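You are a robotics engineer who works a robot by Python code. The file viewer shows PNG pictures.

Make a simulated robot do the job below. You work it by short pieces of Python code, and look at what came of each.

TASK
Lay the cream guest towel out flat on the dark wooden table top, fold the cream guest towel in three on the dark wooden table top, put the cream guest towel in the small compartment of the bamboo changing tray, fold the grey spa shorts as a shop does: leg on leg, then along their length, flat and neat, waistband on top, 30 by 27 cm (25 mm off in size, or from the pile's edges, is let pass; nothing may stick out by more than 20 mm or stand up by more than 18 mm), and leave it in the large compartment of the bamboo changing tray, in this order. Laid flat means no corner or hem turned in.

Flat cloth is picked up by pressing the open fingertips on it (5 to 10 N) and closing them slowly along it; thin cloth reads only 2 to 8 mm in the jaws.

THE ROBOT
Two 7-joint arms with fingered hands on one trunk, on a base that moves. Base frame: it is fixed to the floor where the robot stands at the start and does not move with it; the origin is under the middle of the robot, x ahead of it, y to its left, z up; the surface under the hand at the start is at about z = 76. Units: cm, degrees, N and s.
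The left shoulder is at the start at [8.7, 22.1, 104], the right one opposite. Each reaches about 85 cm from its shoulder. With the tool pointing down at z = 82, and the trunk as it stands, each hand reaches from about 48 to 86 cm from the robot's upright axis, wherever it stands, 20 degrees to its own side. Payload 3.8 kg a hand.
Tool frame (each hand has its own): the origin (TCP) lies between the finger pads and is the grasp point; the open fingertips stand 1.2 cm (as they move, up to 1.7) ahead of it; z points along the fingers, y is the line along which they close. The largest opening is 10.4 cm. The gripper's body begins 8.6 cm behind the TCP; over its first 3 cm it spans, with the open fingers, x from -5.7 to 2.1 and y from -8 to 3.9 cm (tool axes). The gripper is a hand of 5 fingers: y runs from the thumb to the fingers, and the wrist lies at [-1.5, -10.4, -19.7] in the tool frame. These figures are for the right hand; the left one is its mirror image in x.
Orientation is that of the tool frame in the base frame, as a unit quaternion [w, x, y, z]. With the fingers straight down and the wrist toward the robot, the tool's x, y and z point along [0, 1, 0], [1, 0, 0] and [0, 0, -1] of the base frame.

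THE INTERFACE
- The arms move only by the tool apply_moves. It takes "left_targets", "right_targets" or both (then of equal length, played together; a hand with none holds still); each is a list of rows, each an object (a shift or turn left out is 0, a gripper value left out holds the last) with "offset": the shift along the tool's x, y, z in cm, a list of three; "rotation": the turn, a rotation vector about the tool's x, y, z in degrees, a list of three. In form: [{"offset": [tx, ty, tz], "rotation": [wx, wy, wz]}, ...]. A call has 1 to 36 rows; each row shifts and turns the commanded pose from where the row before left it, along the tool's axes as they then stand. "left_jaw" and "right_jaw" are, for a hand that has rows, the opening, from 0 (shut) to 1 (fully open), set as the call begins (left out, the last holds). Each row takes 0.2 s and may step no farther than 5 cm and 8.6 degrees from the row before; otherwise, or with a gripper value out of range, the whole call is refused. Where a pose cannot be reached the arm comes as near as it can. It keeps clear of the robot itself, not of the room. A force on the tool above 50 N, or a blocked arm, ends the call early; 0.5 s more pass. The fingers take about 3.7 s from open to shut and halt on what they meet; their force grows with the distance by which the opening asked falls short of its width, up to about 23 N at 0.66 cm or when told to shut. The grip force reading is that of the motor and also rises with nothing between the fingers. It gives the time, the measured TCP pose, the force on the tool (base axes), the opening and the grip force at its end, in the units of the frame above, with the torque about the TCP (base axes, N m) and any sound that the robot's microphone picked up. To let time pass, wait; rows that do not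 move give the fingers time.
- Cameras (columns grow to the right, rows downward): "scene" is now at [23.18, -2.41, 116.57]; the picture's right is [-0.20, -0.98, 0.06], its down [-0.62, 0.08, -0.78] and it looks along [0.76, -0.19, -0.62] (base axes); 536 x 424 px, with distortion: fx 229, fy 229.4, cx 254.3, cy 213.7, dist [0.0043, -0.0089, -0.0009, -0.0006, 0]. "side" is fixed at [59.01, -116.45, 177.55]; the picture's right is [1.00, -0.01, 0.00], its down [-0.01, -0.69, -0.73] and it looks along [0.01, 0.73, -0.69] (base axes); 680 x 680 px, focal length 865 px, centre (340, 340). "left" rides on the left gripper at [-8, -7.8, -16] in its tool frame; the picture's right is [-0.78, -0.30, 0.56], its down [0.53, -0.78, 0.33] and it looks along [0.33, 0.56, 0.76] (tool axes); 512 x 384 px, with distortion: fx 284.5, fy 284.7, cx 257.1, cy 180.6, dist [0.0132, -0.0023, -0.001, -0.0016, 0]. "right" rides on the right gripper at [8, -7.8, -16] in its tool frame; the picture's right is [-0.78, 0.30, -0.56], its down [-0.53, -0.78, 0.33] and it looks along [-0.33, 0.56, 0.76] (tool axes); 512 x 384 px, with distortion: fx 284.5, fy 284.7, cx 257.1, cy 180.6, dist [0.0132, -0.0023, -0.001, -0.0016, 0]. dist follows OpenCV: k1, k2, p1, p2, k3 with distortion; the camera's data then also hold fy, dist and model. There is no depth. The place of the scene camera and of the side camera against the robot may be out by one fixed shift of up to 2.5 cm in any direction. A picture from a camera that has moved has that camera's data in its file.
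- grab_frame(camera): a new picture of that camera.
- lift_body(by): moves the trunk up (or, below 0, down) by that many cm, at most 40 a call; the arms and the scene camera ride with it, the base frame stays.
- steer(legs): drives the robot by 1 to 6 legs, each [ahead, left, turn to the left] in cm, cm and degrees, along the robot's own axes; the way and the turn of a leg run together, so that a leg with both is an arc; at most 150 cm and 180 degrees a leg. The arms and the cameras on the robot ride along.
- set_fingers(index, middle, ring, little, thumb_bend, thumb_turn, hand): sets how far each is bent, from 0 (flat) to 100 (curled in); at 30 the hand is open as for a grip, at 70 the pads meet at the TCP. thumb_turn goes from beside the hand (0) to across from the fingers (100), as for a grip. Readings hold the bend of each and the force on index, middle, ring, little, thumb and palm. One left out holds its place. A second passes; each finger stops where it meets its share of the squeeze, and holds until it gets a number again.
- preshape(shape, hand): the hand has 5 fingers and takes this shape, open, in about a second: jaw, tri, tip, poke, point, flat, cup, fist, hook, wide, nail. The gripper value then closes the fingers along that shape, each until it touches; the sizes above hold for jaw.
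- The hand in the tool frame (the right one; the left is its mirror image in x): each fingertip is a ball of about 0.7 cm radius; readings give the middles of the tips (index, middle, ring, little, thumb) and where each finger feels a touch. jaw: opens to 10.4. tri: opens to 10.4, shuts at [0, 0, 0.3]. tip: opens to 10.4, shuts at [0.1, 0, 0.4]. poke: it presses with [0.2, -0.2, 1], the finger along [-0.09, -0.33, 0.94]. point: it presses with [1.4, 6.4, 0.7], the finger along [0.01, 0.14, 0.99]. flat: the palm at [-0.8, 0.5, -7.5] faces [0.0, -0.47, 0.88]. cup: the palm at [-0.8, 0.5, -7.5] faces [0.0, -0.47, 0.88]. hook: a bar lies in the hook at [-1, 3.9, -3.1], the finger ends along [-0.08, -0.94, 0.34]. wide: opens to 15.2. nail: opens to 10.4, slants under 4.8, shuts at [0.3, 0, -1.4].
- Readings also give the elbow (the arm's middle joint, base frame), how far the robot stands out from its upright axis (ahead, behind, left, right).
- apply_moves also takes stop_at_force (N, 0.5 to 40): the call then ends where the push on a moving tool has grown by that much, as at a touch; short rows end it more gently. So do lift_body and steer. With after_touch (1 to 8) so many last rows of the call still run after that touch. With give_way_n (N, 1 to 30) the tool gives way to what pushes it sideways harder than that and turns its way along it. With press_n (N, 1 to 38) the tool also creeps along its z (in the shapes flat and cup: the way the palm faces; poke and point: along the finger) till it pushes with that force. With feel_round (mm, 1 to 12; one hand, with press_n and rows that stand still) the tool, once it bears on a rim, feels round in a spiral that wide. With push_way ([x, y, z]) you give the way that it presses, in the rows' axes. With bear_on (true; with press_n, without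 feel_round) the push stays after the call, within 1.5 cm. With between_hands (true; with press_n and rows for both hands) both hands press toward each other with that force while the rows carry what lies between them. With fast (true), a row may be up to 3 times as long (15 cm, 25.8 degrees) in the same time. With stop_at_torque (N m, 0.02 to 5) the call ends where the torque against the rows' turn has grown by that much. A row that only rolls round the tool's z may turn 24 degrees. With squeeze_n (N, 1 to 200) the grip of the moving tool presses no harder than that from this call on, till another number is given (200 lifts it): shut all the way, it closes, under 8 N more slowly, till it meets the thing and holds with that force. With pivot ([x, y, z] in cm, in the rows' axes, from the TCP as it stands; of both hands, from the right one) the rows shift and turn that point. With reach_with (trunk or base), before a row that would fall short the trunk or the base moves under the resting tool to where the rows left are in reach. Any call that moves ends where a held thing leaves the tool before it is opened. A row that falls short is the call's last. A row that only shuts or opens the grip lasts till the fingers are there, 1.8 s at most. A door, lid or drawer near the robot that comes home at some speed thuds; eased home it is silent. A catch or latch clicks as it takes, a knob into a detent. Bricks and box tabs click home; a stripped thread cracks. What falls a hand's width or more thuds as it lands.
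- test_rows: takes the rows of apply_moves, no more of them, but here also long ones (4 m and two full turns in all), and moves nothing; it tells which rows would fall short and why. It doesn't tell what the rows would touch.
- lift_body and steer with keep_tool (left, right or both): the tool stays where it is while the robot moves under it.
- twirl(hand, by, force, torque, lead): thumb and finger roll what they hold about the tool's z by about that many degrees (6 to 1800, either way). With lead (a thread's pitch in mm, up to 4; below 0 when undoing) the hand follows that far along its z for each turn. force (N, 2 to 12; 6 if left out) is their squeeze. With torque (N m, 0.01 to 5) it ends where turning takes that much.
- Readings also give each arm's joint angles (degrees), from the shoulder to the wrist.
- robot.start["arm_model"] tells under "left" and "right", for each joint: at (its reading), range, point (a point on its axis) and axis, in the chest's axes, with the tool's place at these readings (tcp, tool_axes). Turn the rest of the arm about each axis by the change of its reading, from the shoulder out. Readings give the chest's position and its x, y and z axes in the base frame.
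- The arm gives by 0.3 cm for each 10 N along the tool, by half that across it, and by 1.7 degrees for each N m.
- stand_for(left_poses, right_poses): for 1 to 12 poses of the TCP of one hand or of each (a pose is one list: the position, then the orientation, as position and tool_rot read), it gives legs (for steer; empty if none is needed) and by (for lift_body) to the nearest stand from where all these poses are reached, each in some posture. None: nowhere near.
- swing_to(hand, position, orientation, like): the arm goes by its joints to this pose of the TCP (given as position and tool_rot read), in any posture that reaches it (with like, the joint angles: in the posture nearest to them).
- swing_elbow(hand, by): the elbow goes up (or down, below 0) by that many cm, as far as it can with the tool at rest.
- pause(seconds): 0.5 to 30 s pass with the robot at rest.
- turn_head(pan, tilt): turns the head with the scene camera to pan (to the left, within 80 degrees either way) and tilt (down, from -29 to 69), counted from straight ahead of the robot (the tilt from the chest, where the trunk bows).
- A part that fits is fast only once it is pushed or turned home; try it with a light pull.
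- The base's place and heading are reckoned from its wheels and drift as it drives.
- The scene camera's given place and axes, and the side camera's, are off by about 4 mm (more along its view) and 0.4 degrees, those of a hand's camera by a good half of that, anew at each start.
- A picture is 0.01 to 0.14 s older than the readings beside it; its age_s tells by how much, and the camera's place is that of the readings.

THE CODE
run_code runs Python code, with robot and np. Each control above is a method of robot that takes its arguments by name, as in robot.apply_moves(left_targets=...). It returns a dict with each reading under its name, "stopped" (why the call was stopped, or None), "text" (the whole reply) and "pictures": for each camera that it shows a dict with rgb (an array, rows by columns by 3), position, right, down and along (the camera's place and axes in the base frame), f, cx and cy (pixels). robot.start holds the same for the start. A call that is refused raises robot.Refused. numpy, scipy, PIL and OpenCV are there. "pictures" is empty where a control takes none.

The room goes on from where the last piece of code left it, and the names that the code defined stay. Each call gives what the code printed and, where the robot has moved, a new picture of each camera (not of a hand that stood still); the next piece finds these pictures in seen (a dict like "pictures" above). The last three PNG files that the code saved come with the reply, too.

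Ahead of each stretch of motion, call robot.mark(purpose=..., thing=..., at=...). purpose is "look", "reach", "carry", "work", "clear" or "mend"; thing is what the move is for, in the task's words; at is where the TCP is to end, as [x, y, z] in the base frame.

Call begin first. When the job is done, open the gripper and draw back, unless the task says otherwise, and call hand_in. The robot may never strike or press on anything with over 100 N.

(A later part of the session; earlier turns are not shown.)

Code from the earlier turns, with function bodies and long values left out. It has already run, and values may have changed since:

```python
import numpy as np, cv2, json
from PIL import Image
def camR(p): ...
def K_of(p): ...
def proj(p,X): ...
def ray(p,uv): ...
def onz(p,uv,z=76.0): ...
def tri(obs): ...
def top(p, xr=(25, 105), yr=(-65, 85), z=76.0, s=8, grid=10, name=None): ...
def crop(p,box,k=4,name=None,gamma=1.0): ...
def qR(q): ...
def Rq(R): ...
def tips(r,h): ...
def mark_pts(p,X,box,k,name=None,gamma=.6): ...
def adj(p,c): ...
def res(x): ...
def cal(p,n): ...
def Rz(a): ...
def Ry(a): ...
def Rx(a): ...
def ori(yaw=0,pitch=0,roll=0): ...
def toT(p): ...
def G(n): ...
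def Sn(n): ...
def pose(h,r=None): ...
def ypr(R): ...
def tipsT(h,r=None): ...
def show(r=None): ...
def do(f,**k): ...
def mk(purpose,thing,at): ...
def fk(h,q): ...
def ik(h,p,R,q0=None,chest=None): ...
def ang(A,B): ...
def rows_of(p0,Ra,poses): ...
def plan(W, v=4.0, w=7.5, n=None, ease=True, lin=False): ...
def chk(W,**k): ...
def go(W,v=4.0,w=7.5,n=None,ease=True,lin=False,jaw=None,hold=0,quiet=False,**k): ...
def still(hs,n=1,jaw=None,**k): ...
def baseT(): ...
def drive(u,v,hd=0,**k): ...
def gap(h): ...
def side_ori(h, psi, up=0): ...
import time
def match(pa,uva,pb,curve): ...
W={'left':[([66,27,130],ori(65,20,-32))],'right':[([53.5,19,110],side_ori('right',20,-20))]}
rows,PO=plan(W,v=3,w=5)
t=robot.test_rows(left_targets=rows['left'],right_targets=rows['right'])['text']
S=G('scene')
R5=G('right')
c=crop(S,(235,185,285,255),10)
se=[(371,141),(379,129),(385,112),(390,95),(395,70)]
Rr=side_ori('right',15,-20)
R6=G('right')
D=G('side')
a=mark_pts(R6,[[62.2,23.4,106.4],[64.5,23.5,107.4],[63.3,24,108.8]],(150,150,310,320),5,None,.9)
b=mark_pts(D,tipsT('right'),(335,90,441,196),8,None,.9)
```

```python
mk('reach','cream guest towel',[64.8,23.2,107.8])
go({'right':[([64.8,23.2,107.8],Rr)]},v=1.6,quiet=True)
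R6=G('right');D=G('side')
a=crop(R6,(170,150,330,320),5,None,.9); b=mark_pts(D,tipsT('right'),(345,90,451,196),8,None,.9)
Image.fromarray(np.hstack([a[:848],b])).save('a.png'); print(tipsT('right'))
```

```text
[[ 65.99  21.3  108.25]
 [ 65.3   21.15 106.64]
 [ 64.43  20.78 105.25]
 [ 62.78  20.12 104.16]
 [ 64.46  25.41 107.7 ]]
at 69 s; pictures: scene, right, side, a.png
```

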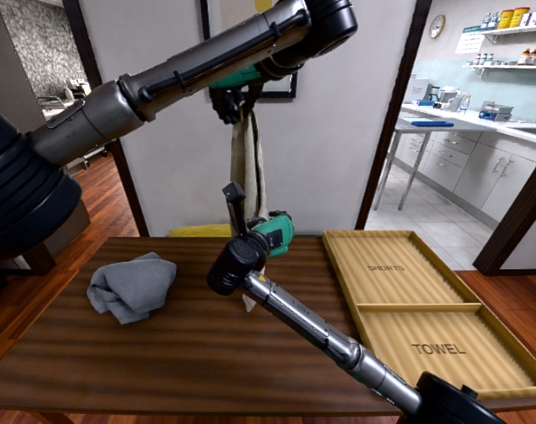

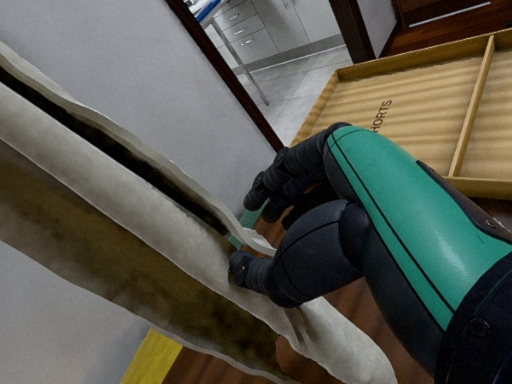

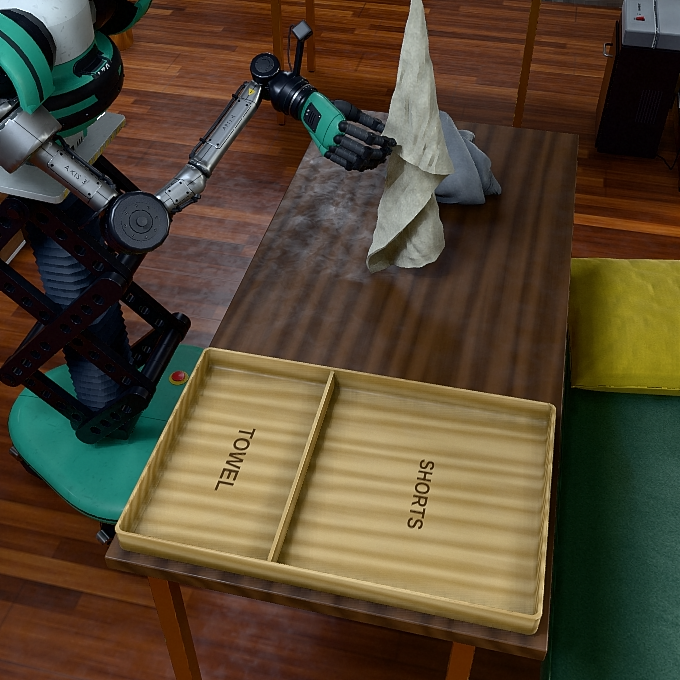

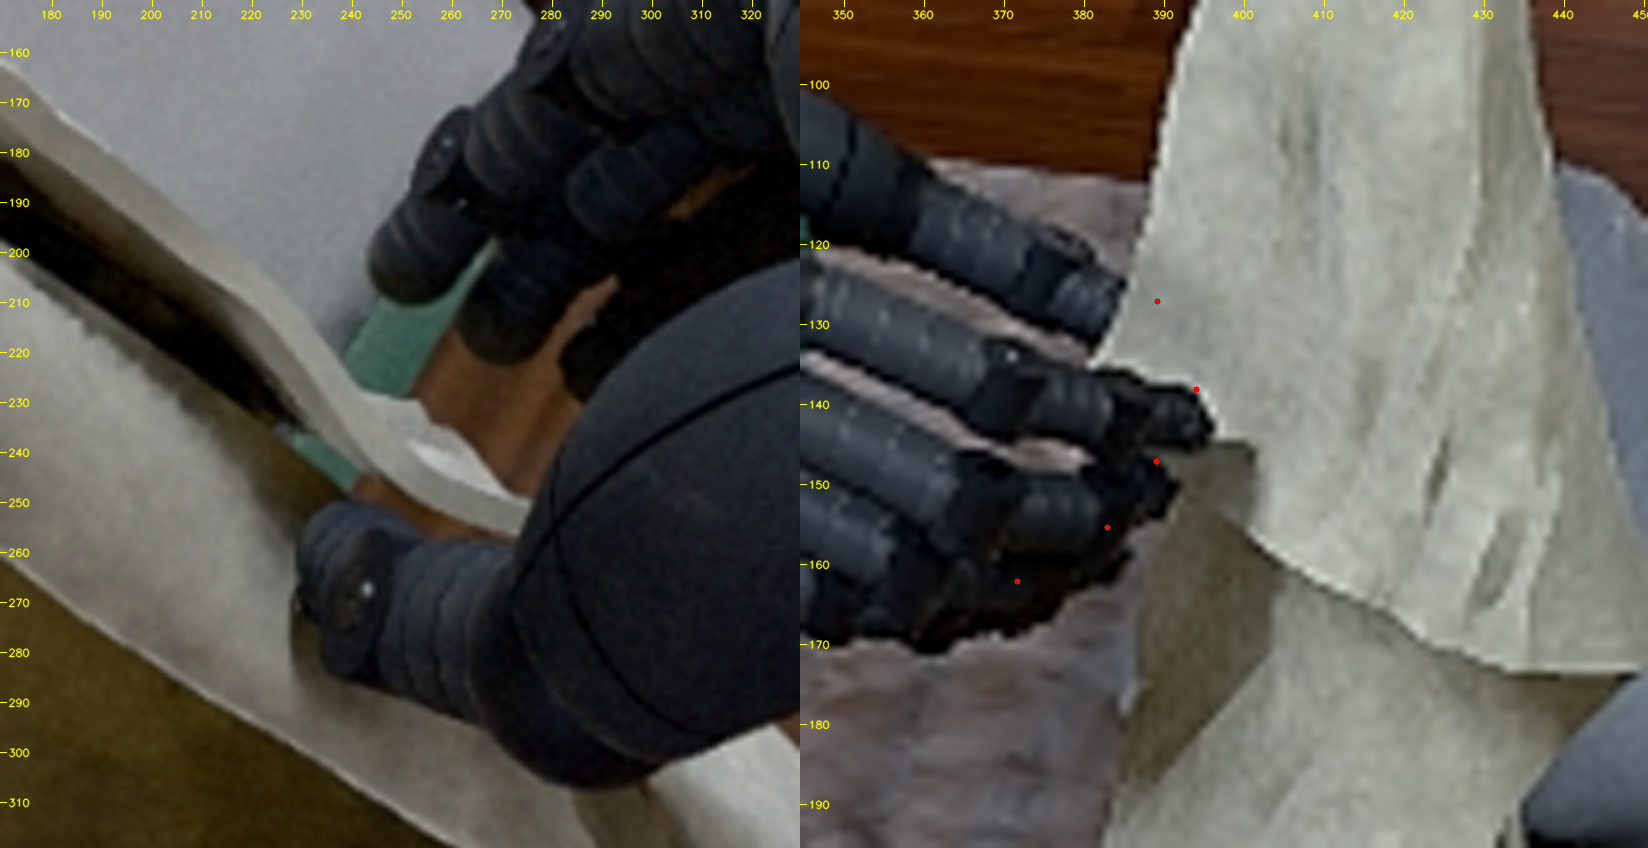

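```python
go({'right':[([65.7,23.1,107.5],Rr)]},n=3,jaw={'right':0},hold=7,quiet=True)
show(); print(gap('right'))
R6=G('right');D=G('side')
a=crop(R6,(170,150,330,320),5,None,.9); b=mark_pts(D,tipsT('right'),(345,90,451,196),8,None,.9)
Image.fromarray(np.hstack([a[:848],b])).save('a.png')
```

```text
t 74.4 stopped None base [10.67, 21.93, -13.7] chest [  4.42  23.67 120.97]
  left [ 66.03  27.04 129.97] ypr [ 64.96  20.19 -32.16] F [ 1.16 -2.7  -0.6 ] open 0.0 grip 23.5 ff [0.1, 0.0, 0.1, 0.0, 0.1, 0.0] q [109.0, 5.9, -72.6, 73.7, 27.8, -115.1, 110.2]
  right [ 65.7   23.12 107.49] ypr [-75.1   -0.    69.96] F [-0.18 -0.97  0.5 ] open 0.0 grip 22.9 ff [0.1, 0.0, 0.0, 0.0, 0.0, 0.0] q [47.5, 4.3, -53.6, 96.8, -34.6, -95.2, 141.7]
[1.24 0.7  0.76]
at 75 s; pictures: scene, right, side, a.png
```

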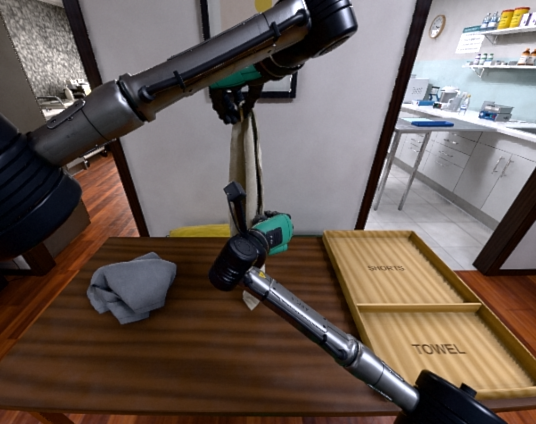

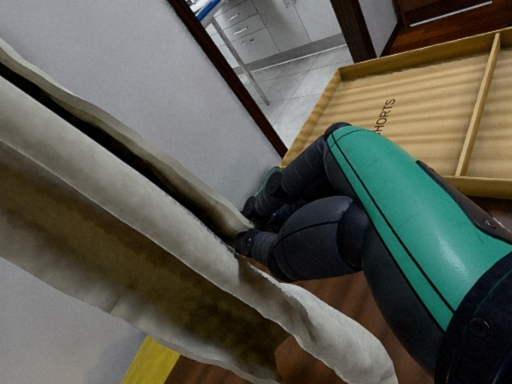

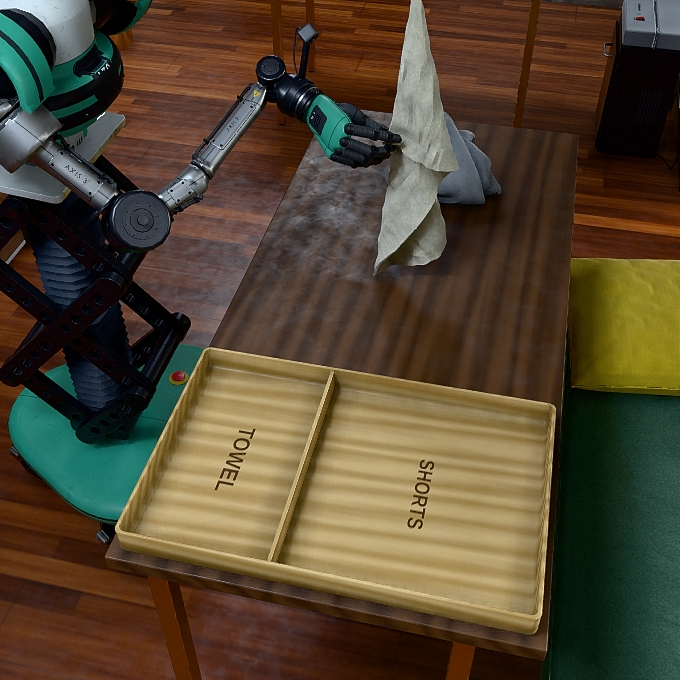

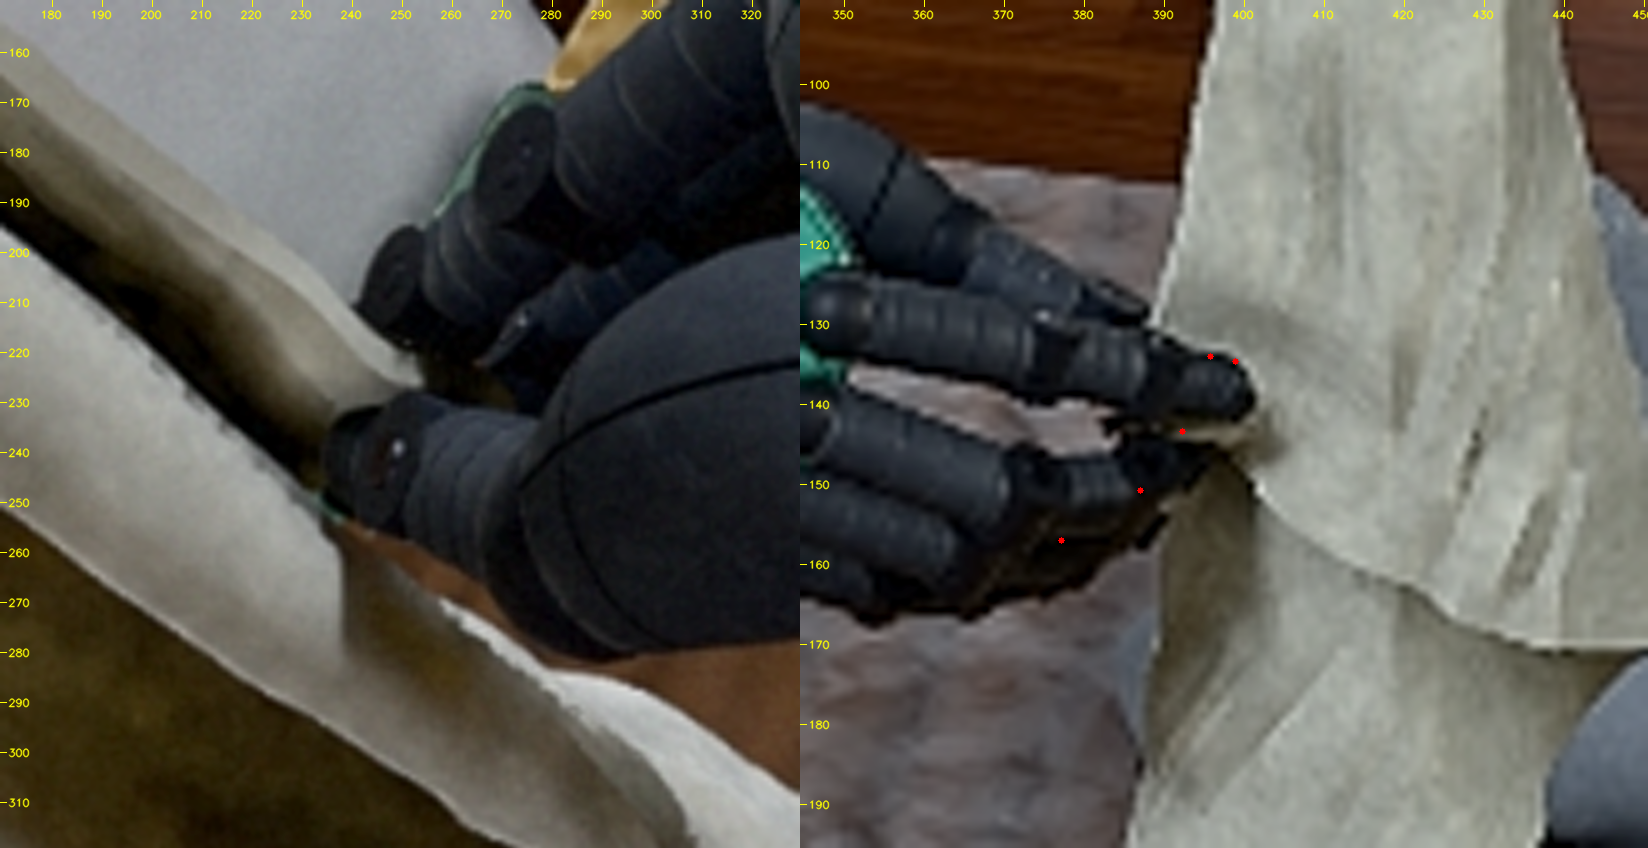

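```python
W={'left':[([67,30,129],ori(45,20,-28)),([69,33,126.5],ori(20,20,-22)),([72,34.2,124],ori(0,20,-15))],
   'right':[([63.5,15.5,113],side_ori('right',40,-35)),([66,12.3,120],ori(-22,10,30)),([72,11.8,124],ori(0,20,15))]}
rows,PO=plan(W,v=3,w=6.5)
print(np.round([np.linalg.norm(a[0]-b[0]) for a,b in zip(PO['left'],PO['right'])],1))
t=robot.test_rows(left_targets=rows['left'],right_targets=rows['right'])['text']; print(t)
if t.startswith('every'):
    mk('work','cream guest towel',[72,11.8,124])
    go(W,v=3,w=6.5); print(gap('left'),gap('right'))
```

```text
[22.6 22.2 21.9 21.9 21.9 21.9 21.8 21.8 21.8 21.8 21.9 21.9 22.  22.1 22.2 22.3 22.4]
every row is in reach
left fingertips at the last pose, as now bent (base frame): [[78.5, 15.5, 123.9], [78.8, 17.3, 123.4], [78.8, 18.9, 123.2], [79.1, 20.8, 124.0], [77.6, 16.3, 123.4]]
right fingertips at the last pose, as now bent (base frame): [[73.5, -4.7, 123.9], [72.6, -6.6, 123.4], [72.4, -8.1, 123.3], [71.9, -9.8, 124.1], [72.2, -5.1, 123.5]]
t 79.8 stopped None base [10.67, 21.93, -13.7] chest [  4.45  23.66 120.96]
  left [ 71.98  34.2  123.94] ypr [  0.23  19.89 -15.36] F [ 0.11 -1.72  0.5 ] open 0.0 grip 23.1 ff [0.1, 0.0, 0.0, 0.1, 0.0, 0.0] q [97.8, 34.9, -65.2, 82.0, 58.2, -66.0, 49.2]
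  right [ 72.12  11.75 123.95] ypr [ 0.23 19.75 15.09] F [ 0.07 -0.29  0.  ] open 0.0 grip 23.3 ff [0.0, 0.0, 0.0, 0.0, 0.0, 0.0] q [80.8, 24.6, -36.1, 81.9, 41.3, -78.8, 35.9]
  err {'left': [-0.02, -0.0, -0.06], 'right': [0.12, -0.05, -0.05]}
[1.26 0.98 0.61] [0.84 0.37 0.43]
at 80 s; pictures: scene, right, left, side
```

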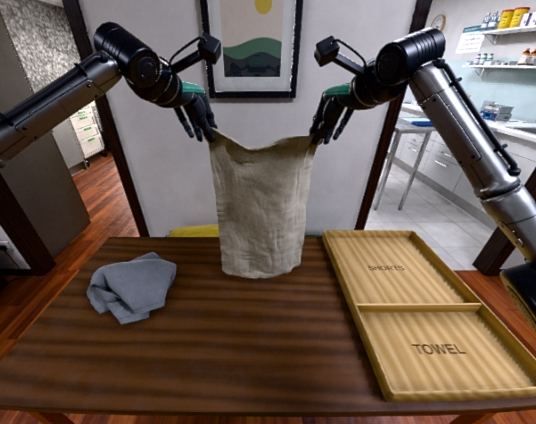

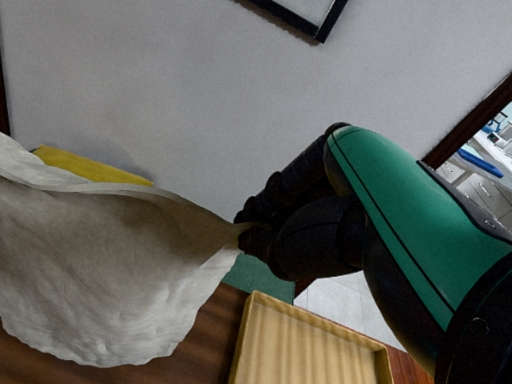

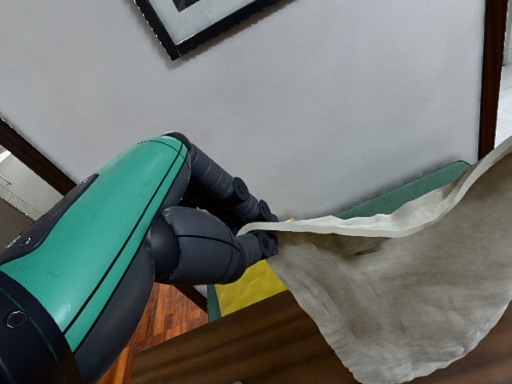

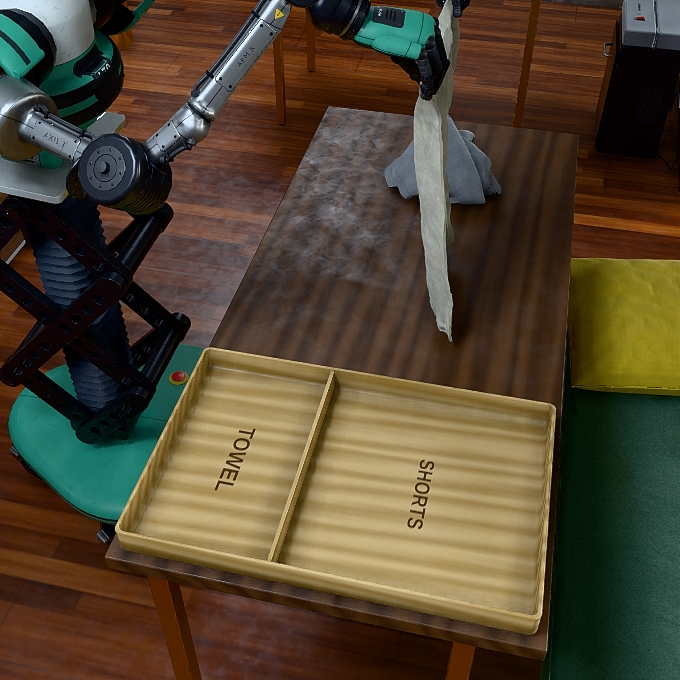

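```python
S=G('scene');D=G('side');R6=G('right');L=G('left')
crop(S,(190,110,340,290),5,'a.png',.9)
print('BR',tri([(S,(301,265)),(D,(451,341))]))
def onu(p,uv,u):
    r=ray(p,uv); o=p['position']; return o+r*((u-o[0])/r[:,0:1])
print(onu(S,[(222,271),(262,278),(301,265),(250,147),(310,137),(216,130)],73))
crop(R6,(180,190,300,290),6,'b.png',.6)
for pit in(20,35,50):
    print(pit,[('%d:%.1f'%(u,ik('right',[u,11,120],ori(0,pit,10))[1])) for u in(80,84,88,92)])
for pit in(-20,-10,0,15,30,45):
    print(pit,[('%d:%.1f'%(u,ik('right',[u,11,78],ori(0,pit,0))[1])) for u in(42,44,46,48,70,75,80)])
```

```text
BR (array([79.35,  8.89, 78.51]), [array([-0.3, -0.5]), array([-0.9,  0.7])])
[[ 73.    35.63  81.73]
 [ 73.    22.69  78.59]
 [ 73.    10.5   84.49]
 [ 73.    26.27 121.49]
 [ 73.    12.76 123.75]
 [ 73.    33.77 125.21]]
20 ['80:0.0', '84:0.0', '88:2.2', '92:5.6']
35 ['80:0.0', '84:0.0', '88:0.0', '92:2.3']
50 ['80:0.0', '84:0.0', '88:0.0', '92:0.2']
-20 ['42:0.0', '44:0.0', '46:0.0', '48:0.0', '70:0.2', '75:4.1', '80:8.1']
-10 ['42:0.0', '44:0.0', '46:0.0', '48:0.0', '70:0.0', '75:1.4', '80:5.5']
0 ['42:0.0', '44:0.0', '46:0.0', '48:0.0', '70:0.0', '75:0.0', '80:3.1']
15 ['42:0.0', '44:0.0', '46:0.0', '48:0.0', '70:0.0', '75:0.0', '80:0.4']
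30 ['42:0.0', '44:0.0', '46:0.0', '48:0.0', '70:0.0', '75:0.0', '80:0.0']
45 ['42:0.0', '44:0.0', '46:0.0', '48:0.0', '70:0.0', '75:0.0', '80:0.1']
at 84 s; pictures: a.png, b.png
```

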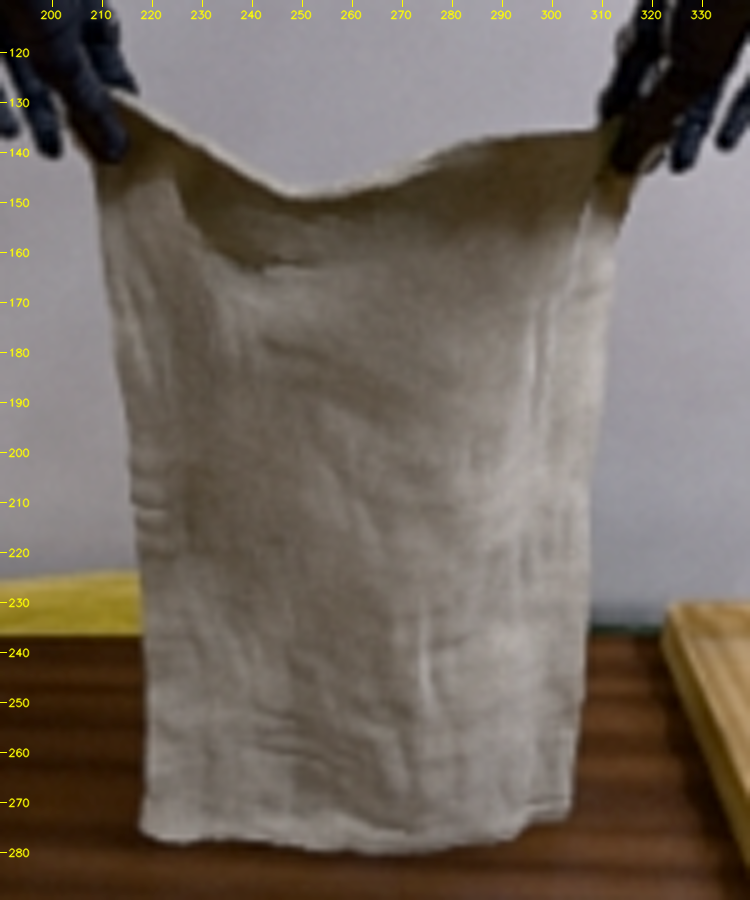

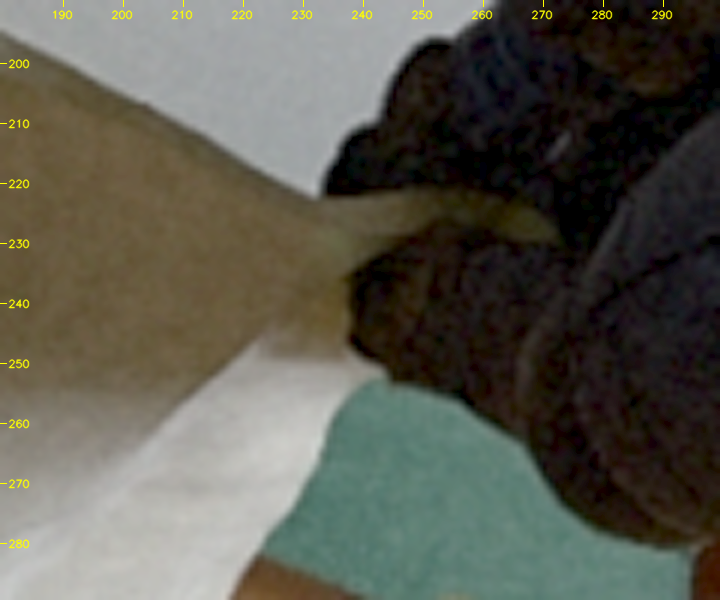

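```python
def both(pts,vc,hw,roll=0):
    # pts: (u,z,pitch[,halfwidth])
    W={'left':[],'right':[]}
    for q in pts:
        u,z,pit=q[:3]; w=q[3] if len(q)>3 else hw
        W['left'].append(([u,vc+w,z],ori(0,pit,-roll))); W['right'].append(([u,vc-w,z],ori(0,pit,roll)))
    return W
def tst(W,**k):
    rows,PO=plan(W,**k); N=len(next(iter(rows.values())))
    t=robot.test_rows(**{h+'_targets':r[:36] for h,r in rows.items()})['text']; print(N,t.split('fingertips')[0]); return t.startswith('every')
W1=both([(88,124,38)],22.5,11.9,10)
W2=both([(86.3,121,38),(80,113.5,36),(66,99,35),(53.5,86.5,38),(47,80.5,42),(44,78.6,45)],22.5,12.0,10)
ok=tst({h:W1[h]+W2[h] for h in W1},v=4)
if ok:
    mk('work','cream guest towel',[88,10.6,124])
    go(W1,v=1.8); print(gap('left'),gap('right'))
```

```text
23 every row is in reach
left 
t 86.9 stopped None base [10.67, 21.93, -13.7] chest [  4.43  23.65 120.96]
  left [ 87.91  34.36 124.  ] ypr [-0.43 37.96 -9.36] F [ 0.36 -2.79  0.1 ] open 0.0 grip 23.5 ff [0.0, 0.0, 0.0, 0.1, 0.0, 0.0] q [99.0, 10.0, -66.0, 33.6, 47.8, -34.1, 30.8]
  right [ 87.9   10.47 124.13] ypr [-0.32 38.4  10.19] F [ 0.02 -0.51  0.2 ] open 0.0 grip 22.7 ff [0.0, 0.0, 0.0, 0.0, 0.1, 0.0] q [91.1, 8.8, -39.1, 37.0, 31.8, -39.2, 20.1]
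  err {'left': [-0.09, -0.04, 0.0], 'right': [-0.1, -0.13, 0.13]}
[1.05 0.98 0.61] [1.03 0.56 0.62]
at 87 s; pictures: scene, right, left, side
```

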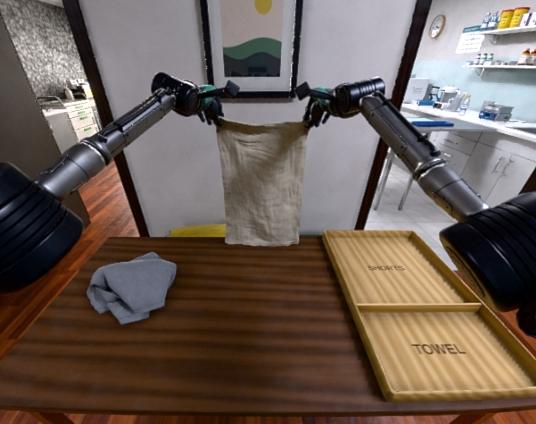

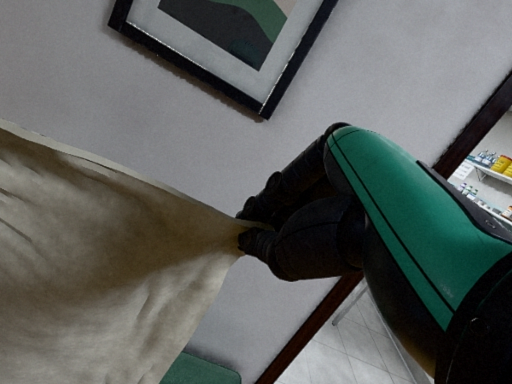

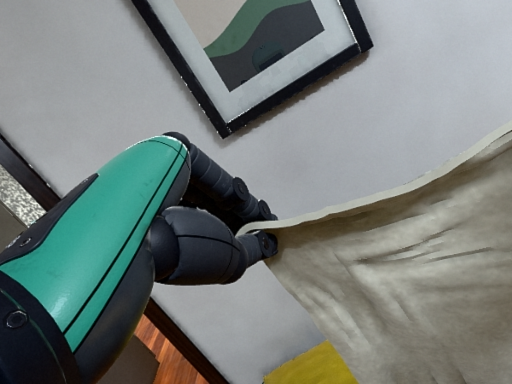

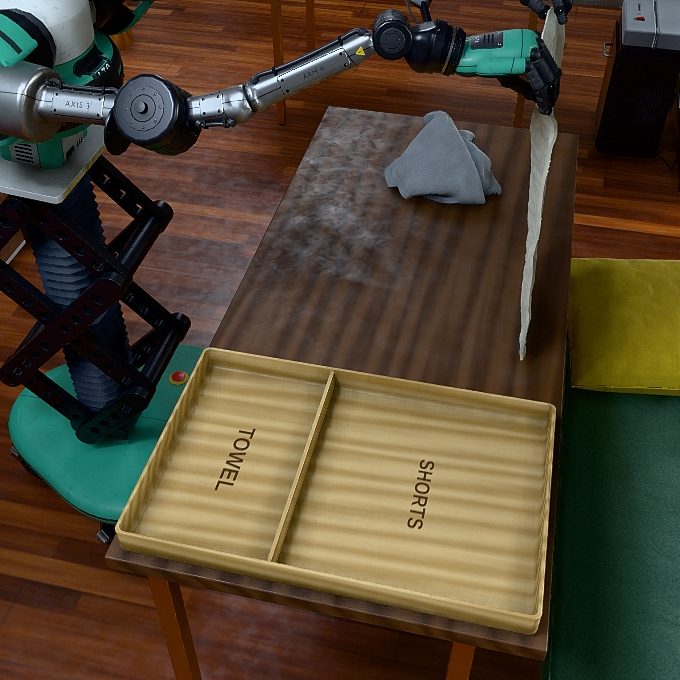

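```python
mk('work','cream guest towel',[44,10.5,78.6])
go(W2,v=3.5); print(gap('left'),gap('right'))
D=G('side');S=G('scene')
Image.fromarray(np.hstack([top(p,(35,100),(-5,50),76.4,11,5) for p in (D,S)])).save('a.png')
```

```text
t 91.8 stopped None base [10.67, 21.92, -13.7] chest [  4.39  23.65 121.04]
  left [44.07 34.42 78.53] ypr [ -0.12  45.13 -10.17] F [ 1.33 -3.38  0.2 ] open 0.0 grip 23.2 ff [0.0, 0.0, 0.0, 0.0, 0.0, 0.0] q [24.5, 51.2, -87.2, 112.4, -68.0, -67.5, 122.1]
  right [43.73 10.51 78.81] ypr [ 0.04 44.4   9.92] F [ 0.21 -0.46  0.1 ] open 0.0 grip 23.0 ff [0.0, 0.0, 0.0, 0.0, 0.1, 0.0] q [-21.7, 36.0, -32.4, 114.7, -88.4, -34.4, 115.7]
  err {'left': [0.07, -0.08, -0.07], 'right': [-0.27, 0.01, 0.21]}
[1.05 0.98 0.61] [1.03 0.56 0.62]
at 92 s; pictures: scene, right, left, side, a.png
```

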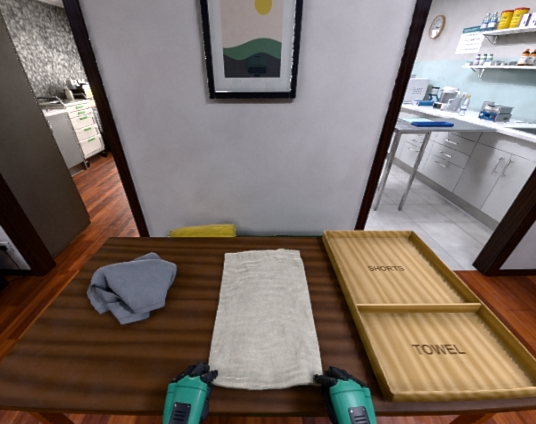

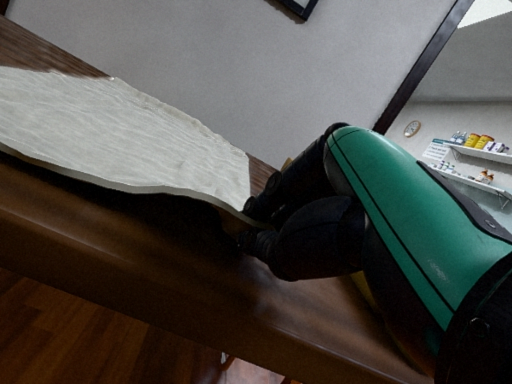

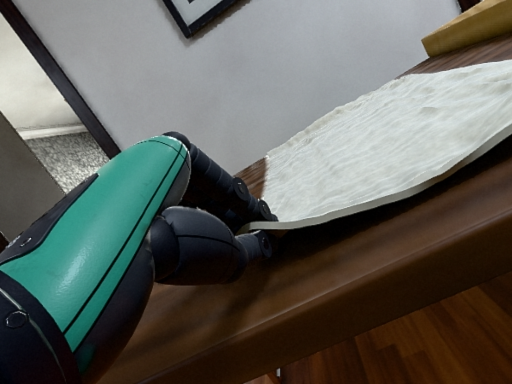

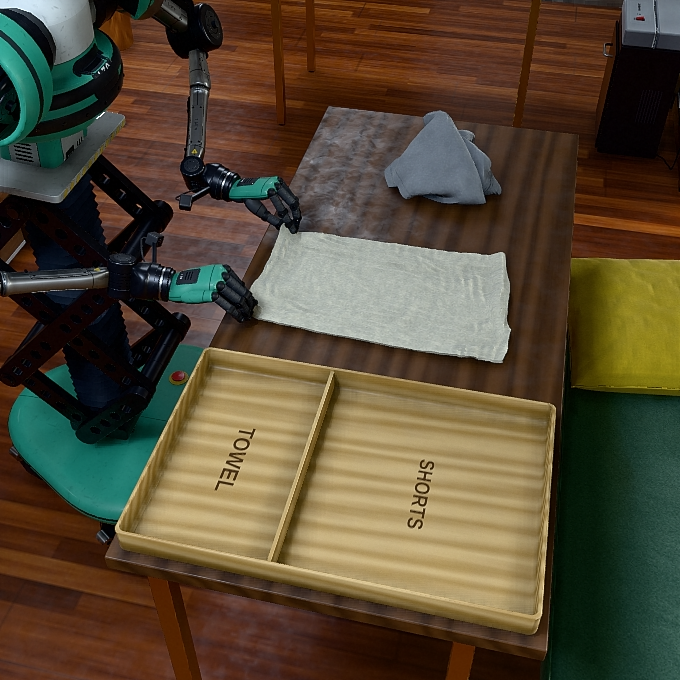

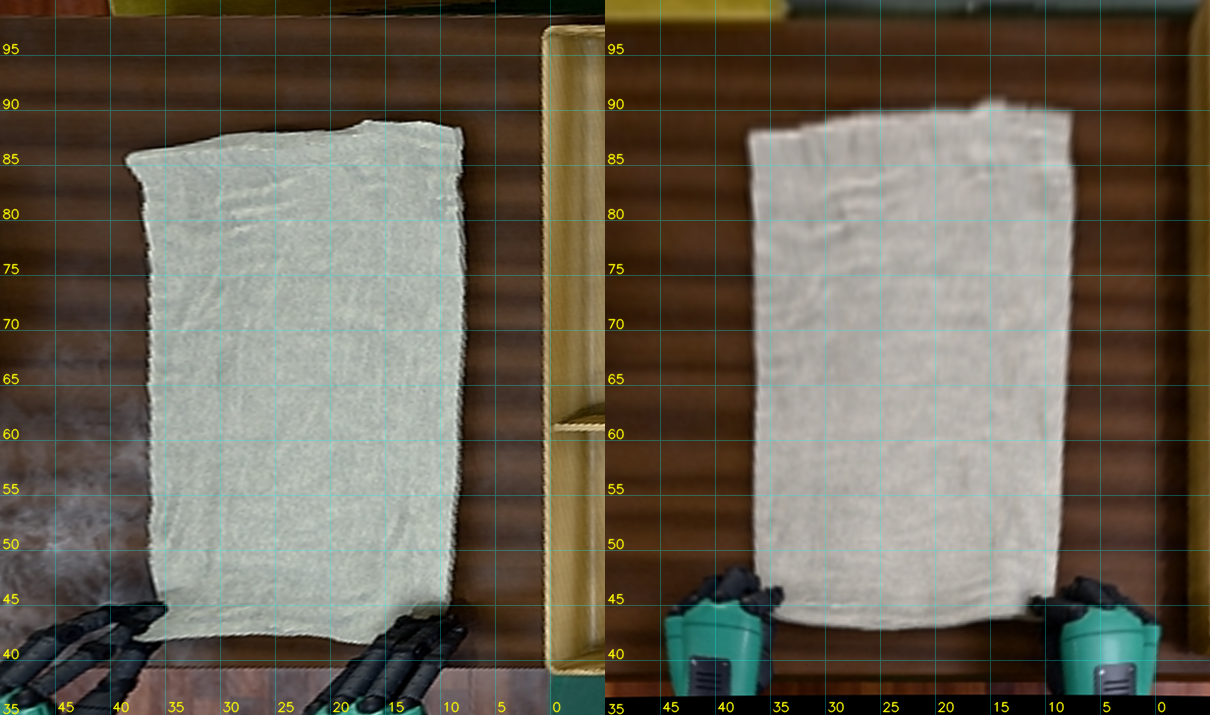

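```python
D=G('side');S=G('scene');L=G('left');R6=G('right')
crop(D,(455,240,530,370),8,'a.png'); crop(S,(210,235,320,280),10,'b.png')
a=crop(R6,(0,55,150,120),7); b=crop(L,(362,50,512,115),7); Image.fromarray(np.vstack([a,b])).save('c.png')
```

```text
at 92 s; pictures: a.png, b.png, c.png
```

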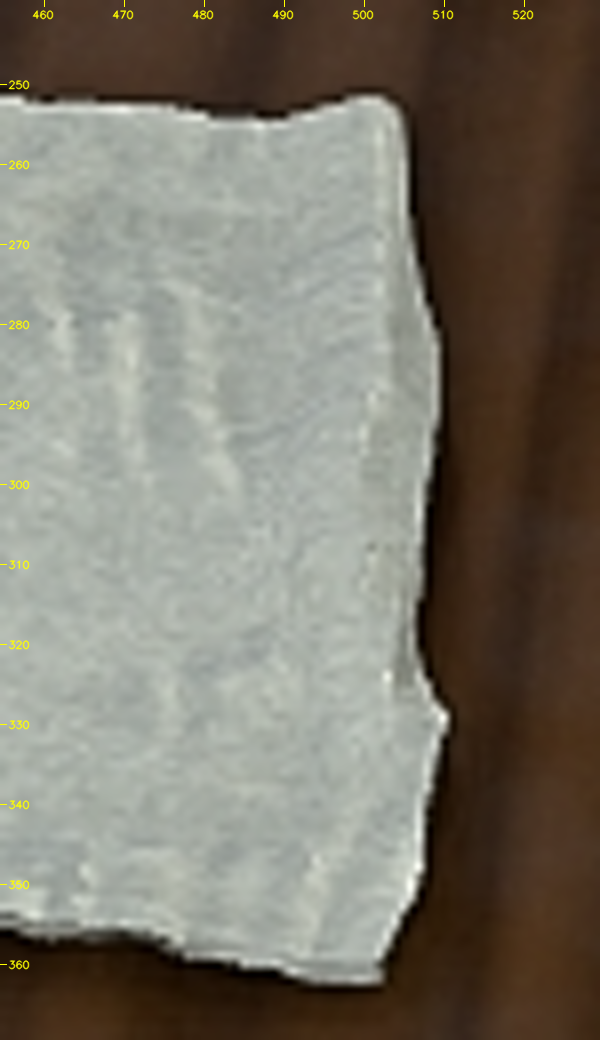

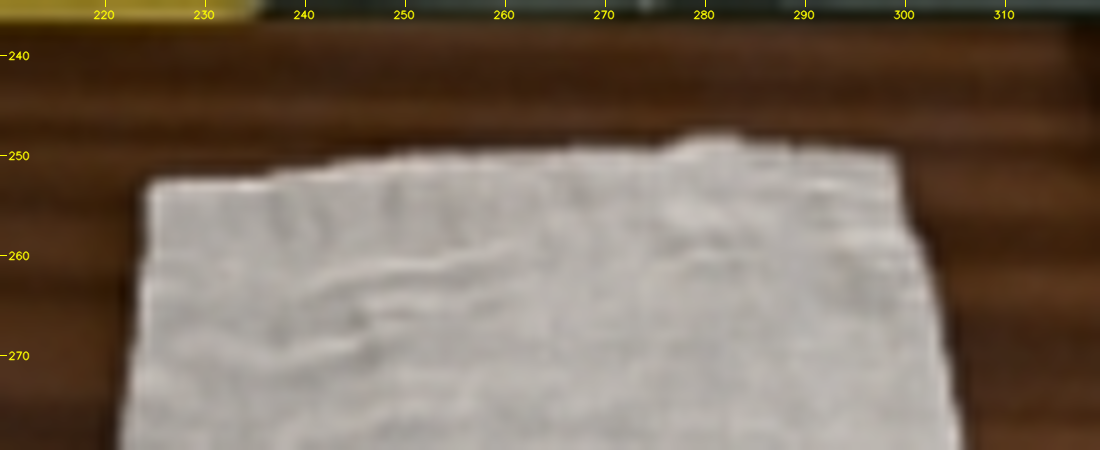

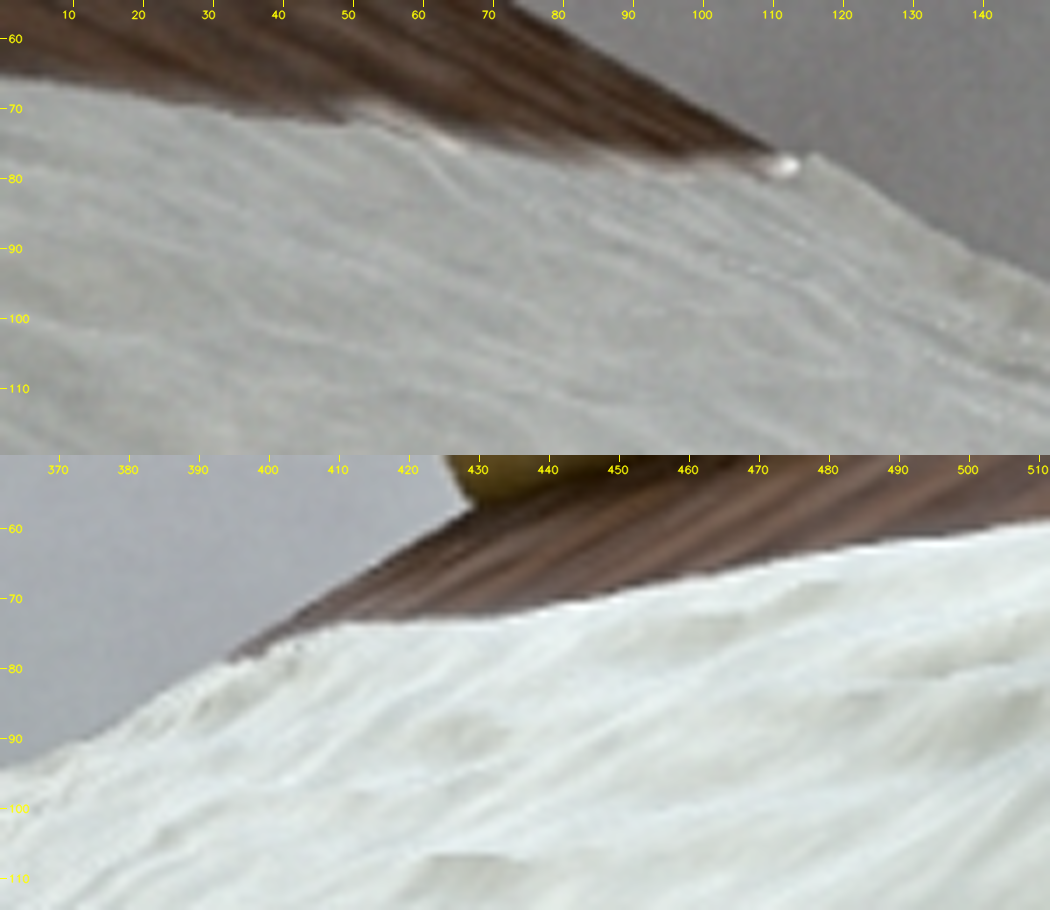

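```python
mk('work','cream guest towel',[41.5,10.5,78.3])
go(both([(41.5,78.3,45)],22.5,12.0,10),v=1.2)
D=G('side');S=G('scene')
crop(D,(445,240,530,370),8,'b.png')
Image.fromarray(np.hstack([top(p,(35,100),(-5,50),76.4,11,5) for p in (D,S)])).save('a.png')
```

```text
t 93.5 stopped None base [10.67, 21.93, -13.7] chest [  4.38  23.65 121.04]
  left [41.52 34.51 78.39] ypr [ 0.07 44.99 -9.99] F [ 1.28 -3.19  0.3 ] open 0.0 grip 23.2 ff [0.0, 0.0, 0.0, 0.0, 0.0, 0.0] q [21.9, 52.1, -88.3, 114.3, -70.7, -70.0, 122.1]
  right [41.51 10.45 78.3 ] ypr [ 0.01 45.32  9.9 ] F [ 0.6  -0.37  0.1 ] open 0.0 grip 22.4 ff [0.0, 0.0, 0.0, 0.1, 0.1, 0.1] q [-24.2, 37.6, -34.1, 114.7, -94.2, -37.8, 120.8]
  err {'left': [0.02, 0.01, 0.09], 'right': [0.01, -0.05, 0.0]}
at 93 s; pictures: scene, right, left, side, b.png, a.png
```

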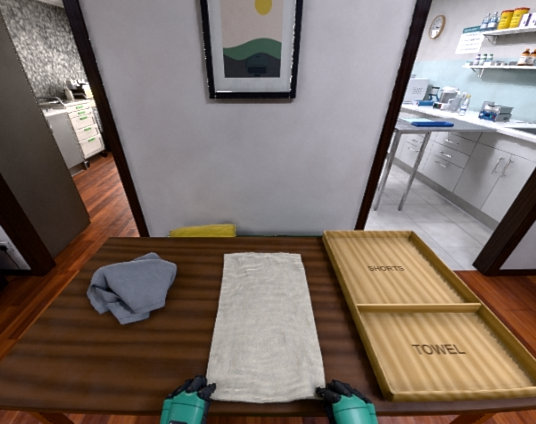

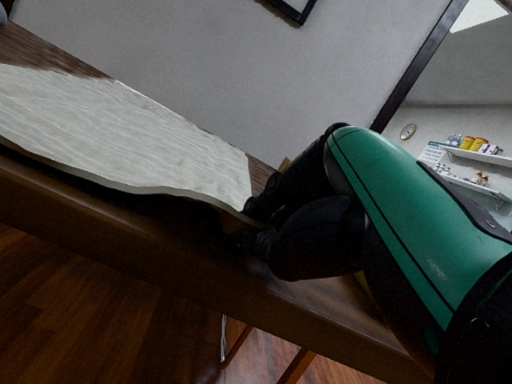

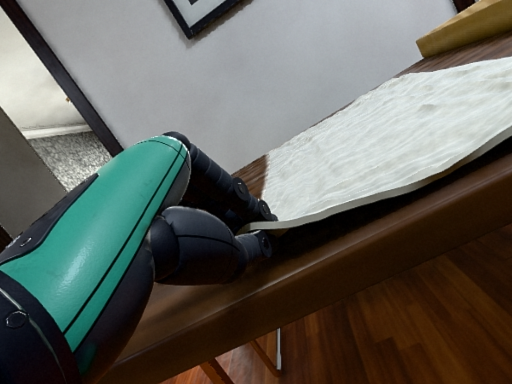

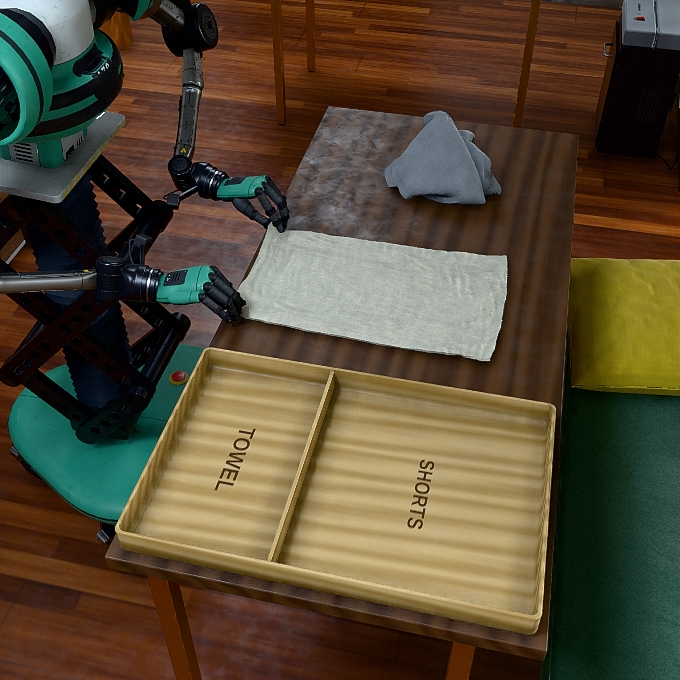

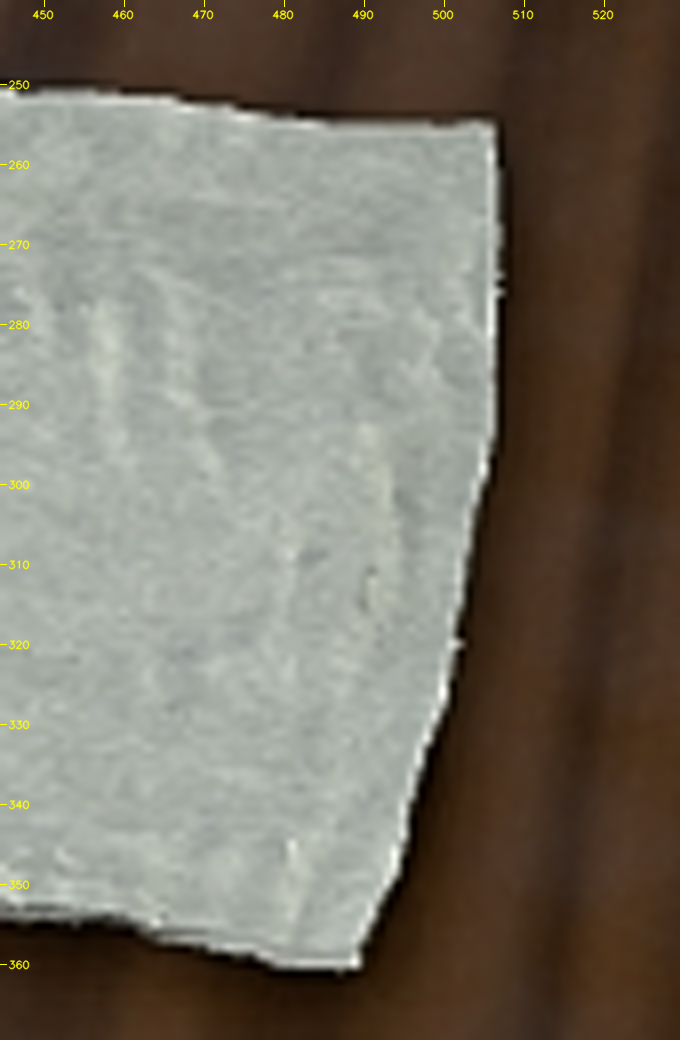

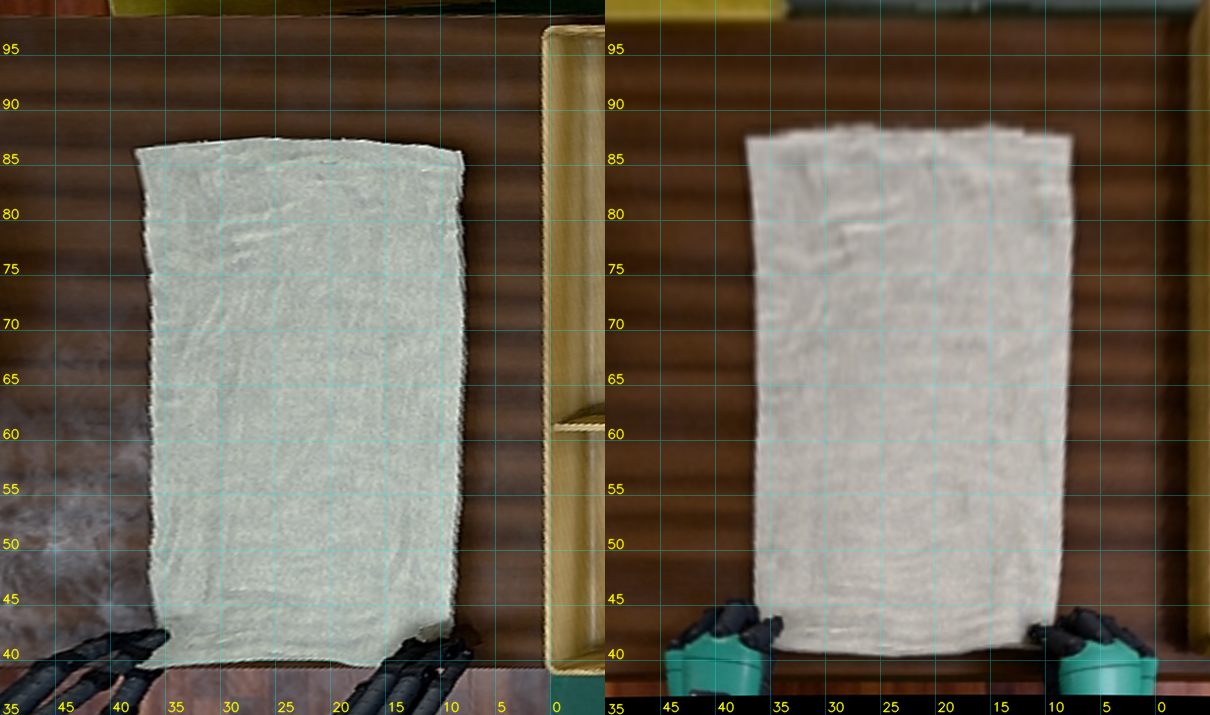

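```python
W=both([(41.3,78.7,45,12.0),(41.3,78.7,45,12.2),(40.5,78.8,45,16),(41,83,40,17)],22.5,12.0,10)
if tst(W,v=1.5):
    mk('clear','cream guest towel',[41,5.5,83])
    go(both([(41.4,78.7,45)],22.5,12.0,10),n=2,hold=3,jaw={'left':.2,'right':.2},quiet=True)
    go(both([(40.5,78.8,45,16),(41,83,40,17)],22.5,12.0,10),v=1.8)
    do(robot.pause,seconds=1.0)
D=G('side');S=G('scene')
Image.fromarray(np.hstack([top(p,(35,100),(-5,50),76.4,11,5) for p in (D,S)])).save('a.png')
```

```text
8 every row is in reach
left 
t 97.1 stopped None base [10.67, 21.93, -13.7] chest [  4.38  23.64 120.98]
  left [40.95 39.54 82.96] ypr [ 0.02 39.82 -9.96] F [ 0.79 -3.31  0.2 ] open 2.2 grip 0.1 ff [0.1, 0.1, 0.1, 0.0, 0.0, 0.0] q [24.1, 67.8, -86.7, 129.1, -62.1, -65.7, 120.8]
  right [41.04  5.42 83.02] ypr [ 0.2  40.25 10.02] F [ 0.41 -0.42  0.1 ] open 2.23 grip 0.2 ff [0.0, 0.0, 0.0, 0.0, 0.0, 0.0] q [-33.5, 50.4, -22.2, 129.0, -73.7, -35.9, 111.5]
  err {'left': [-0.05, 0.04, -0.04], 'right': [0.04, -0.08, 0.02]}
at 98 s; pictures: scene, right, left, side, a.png
```

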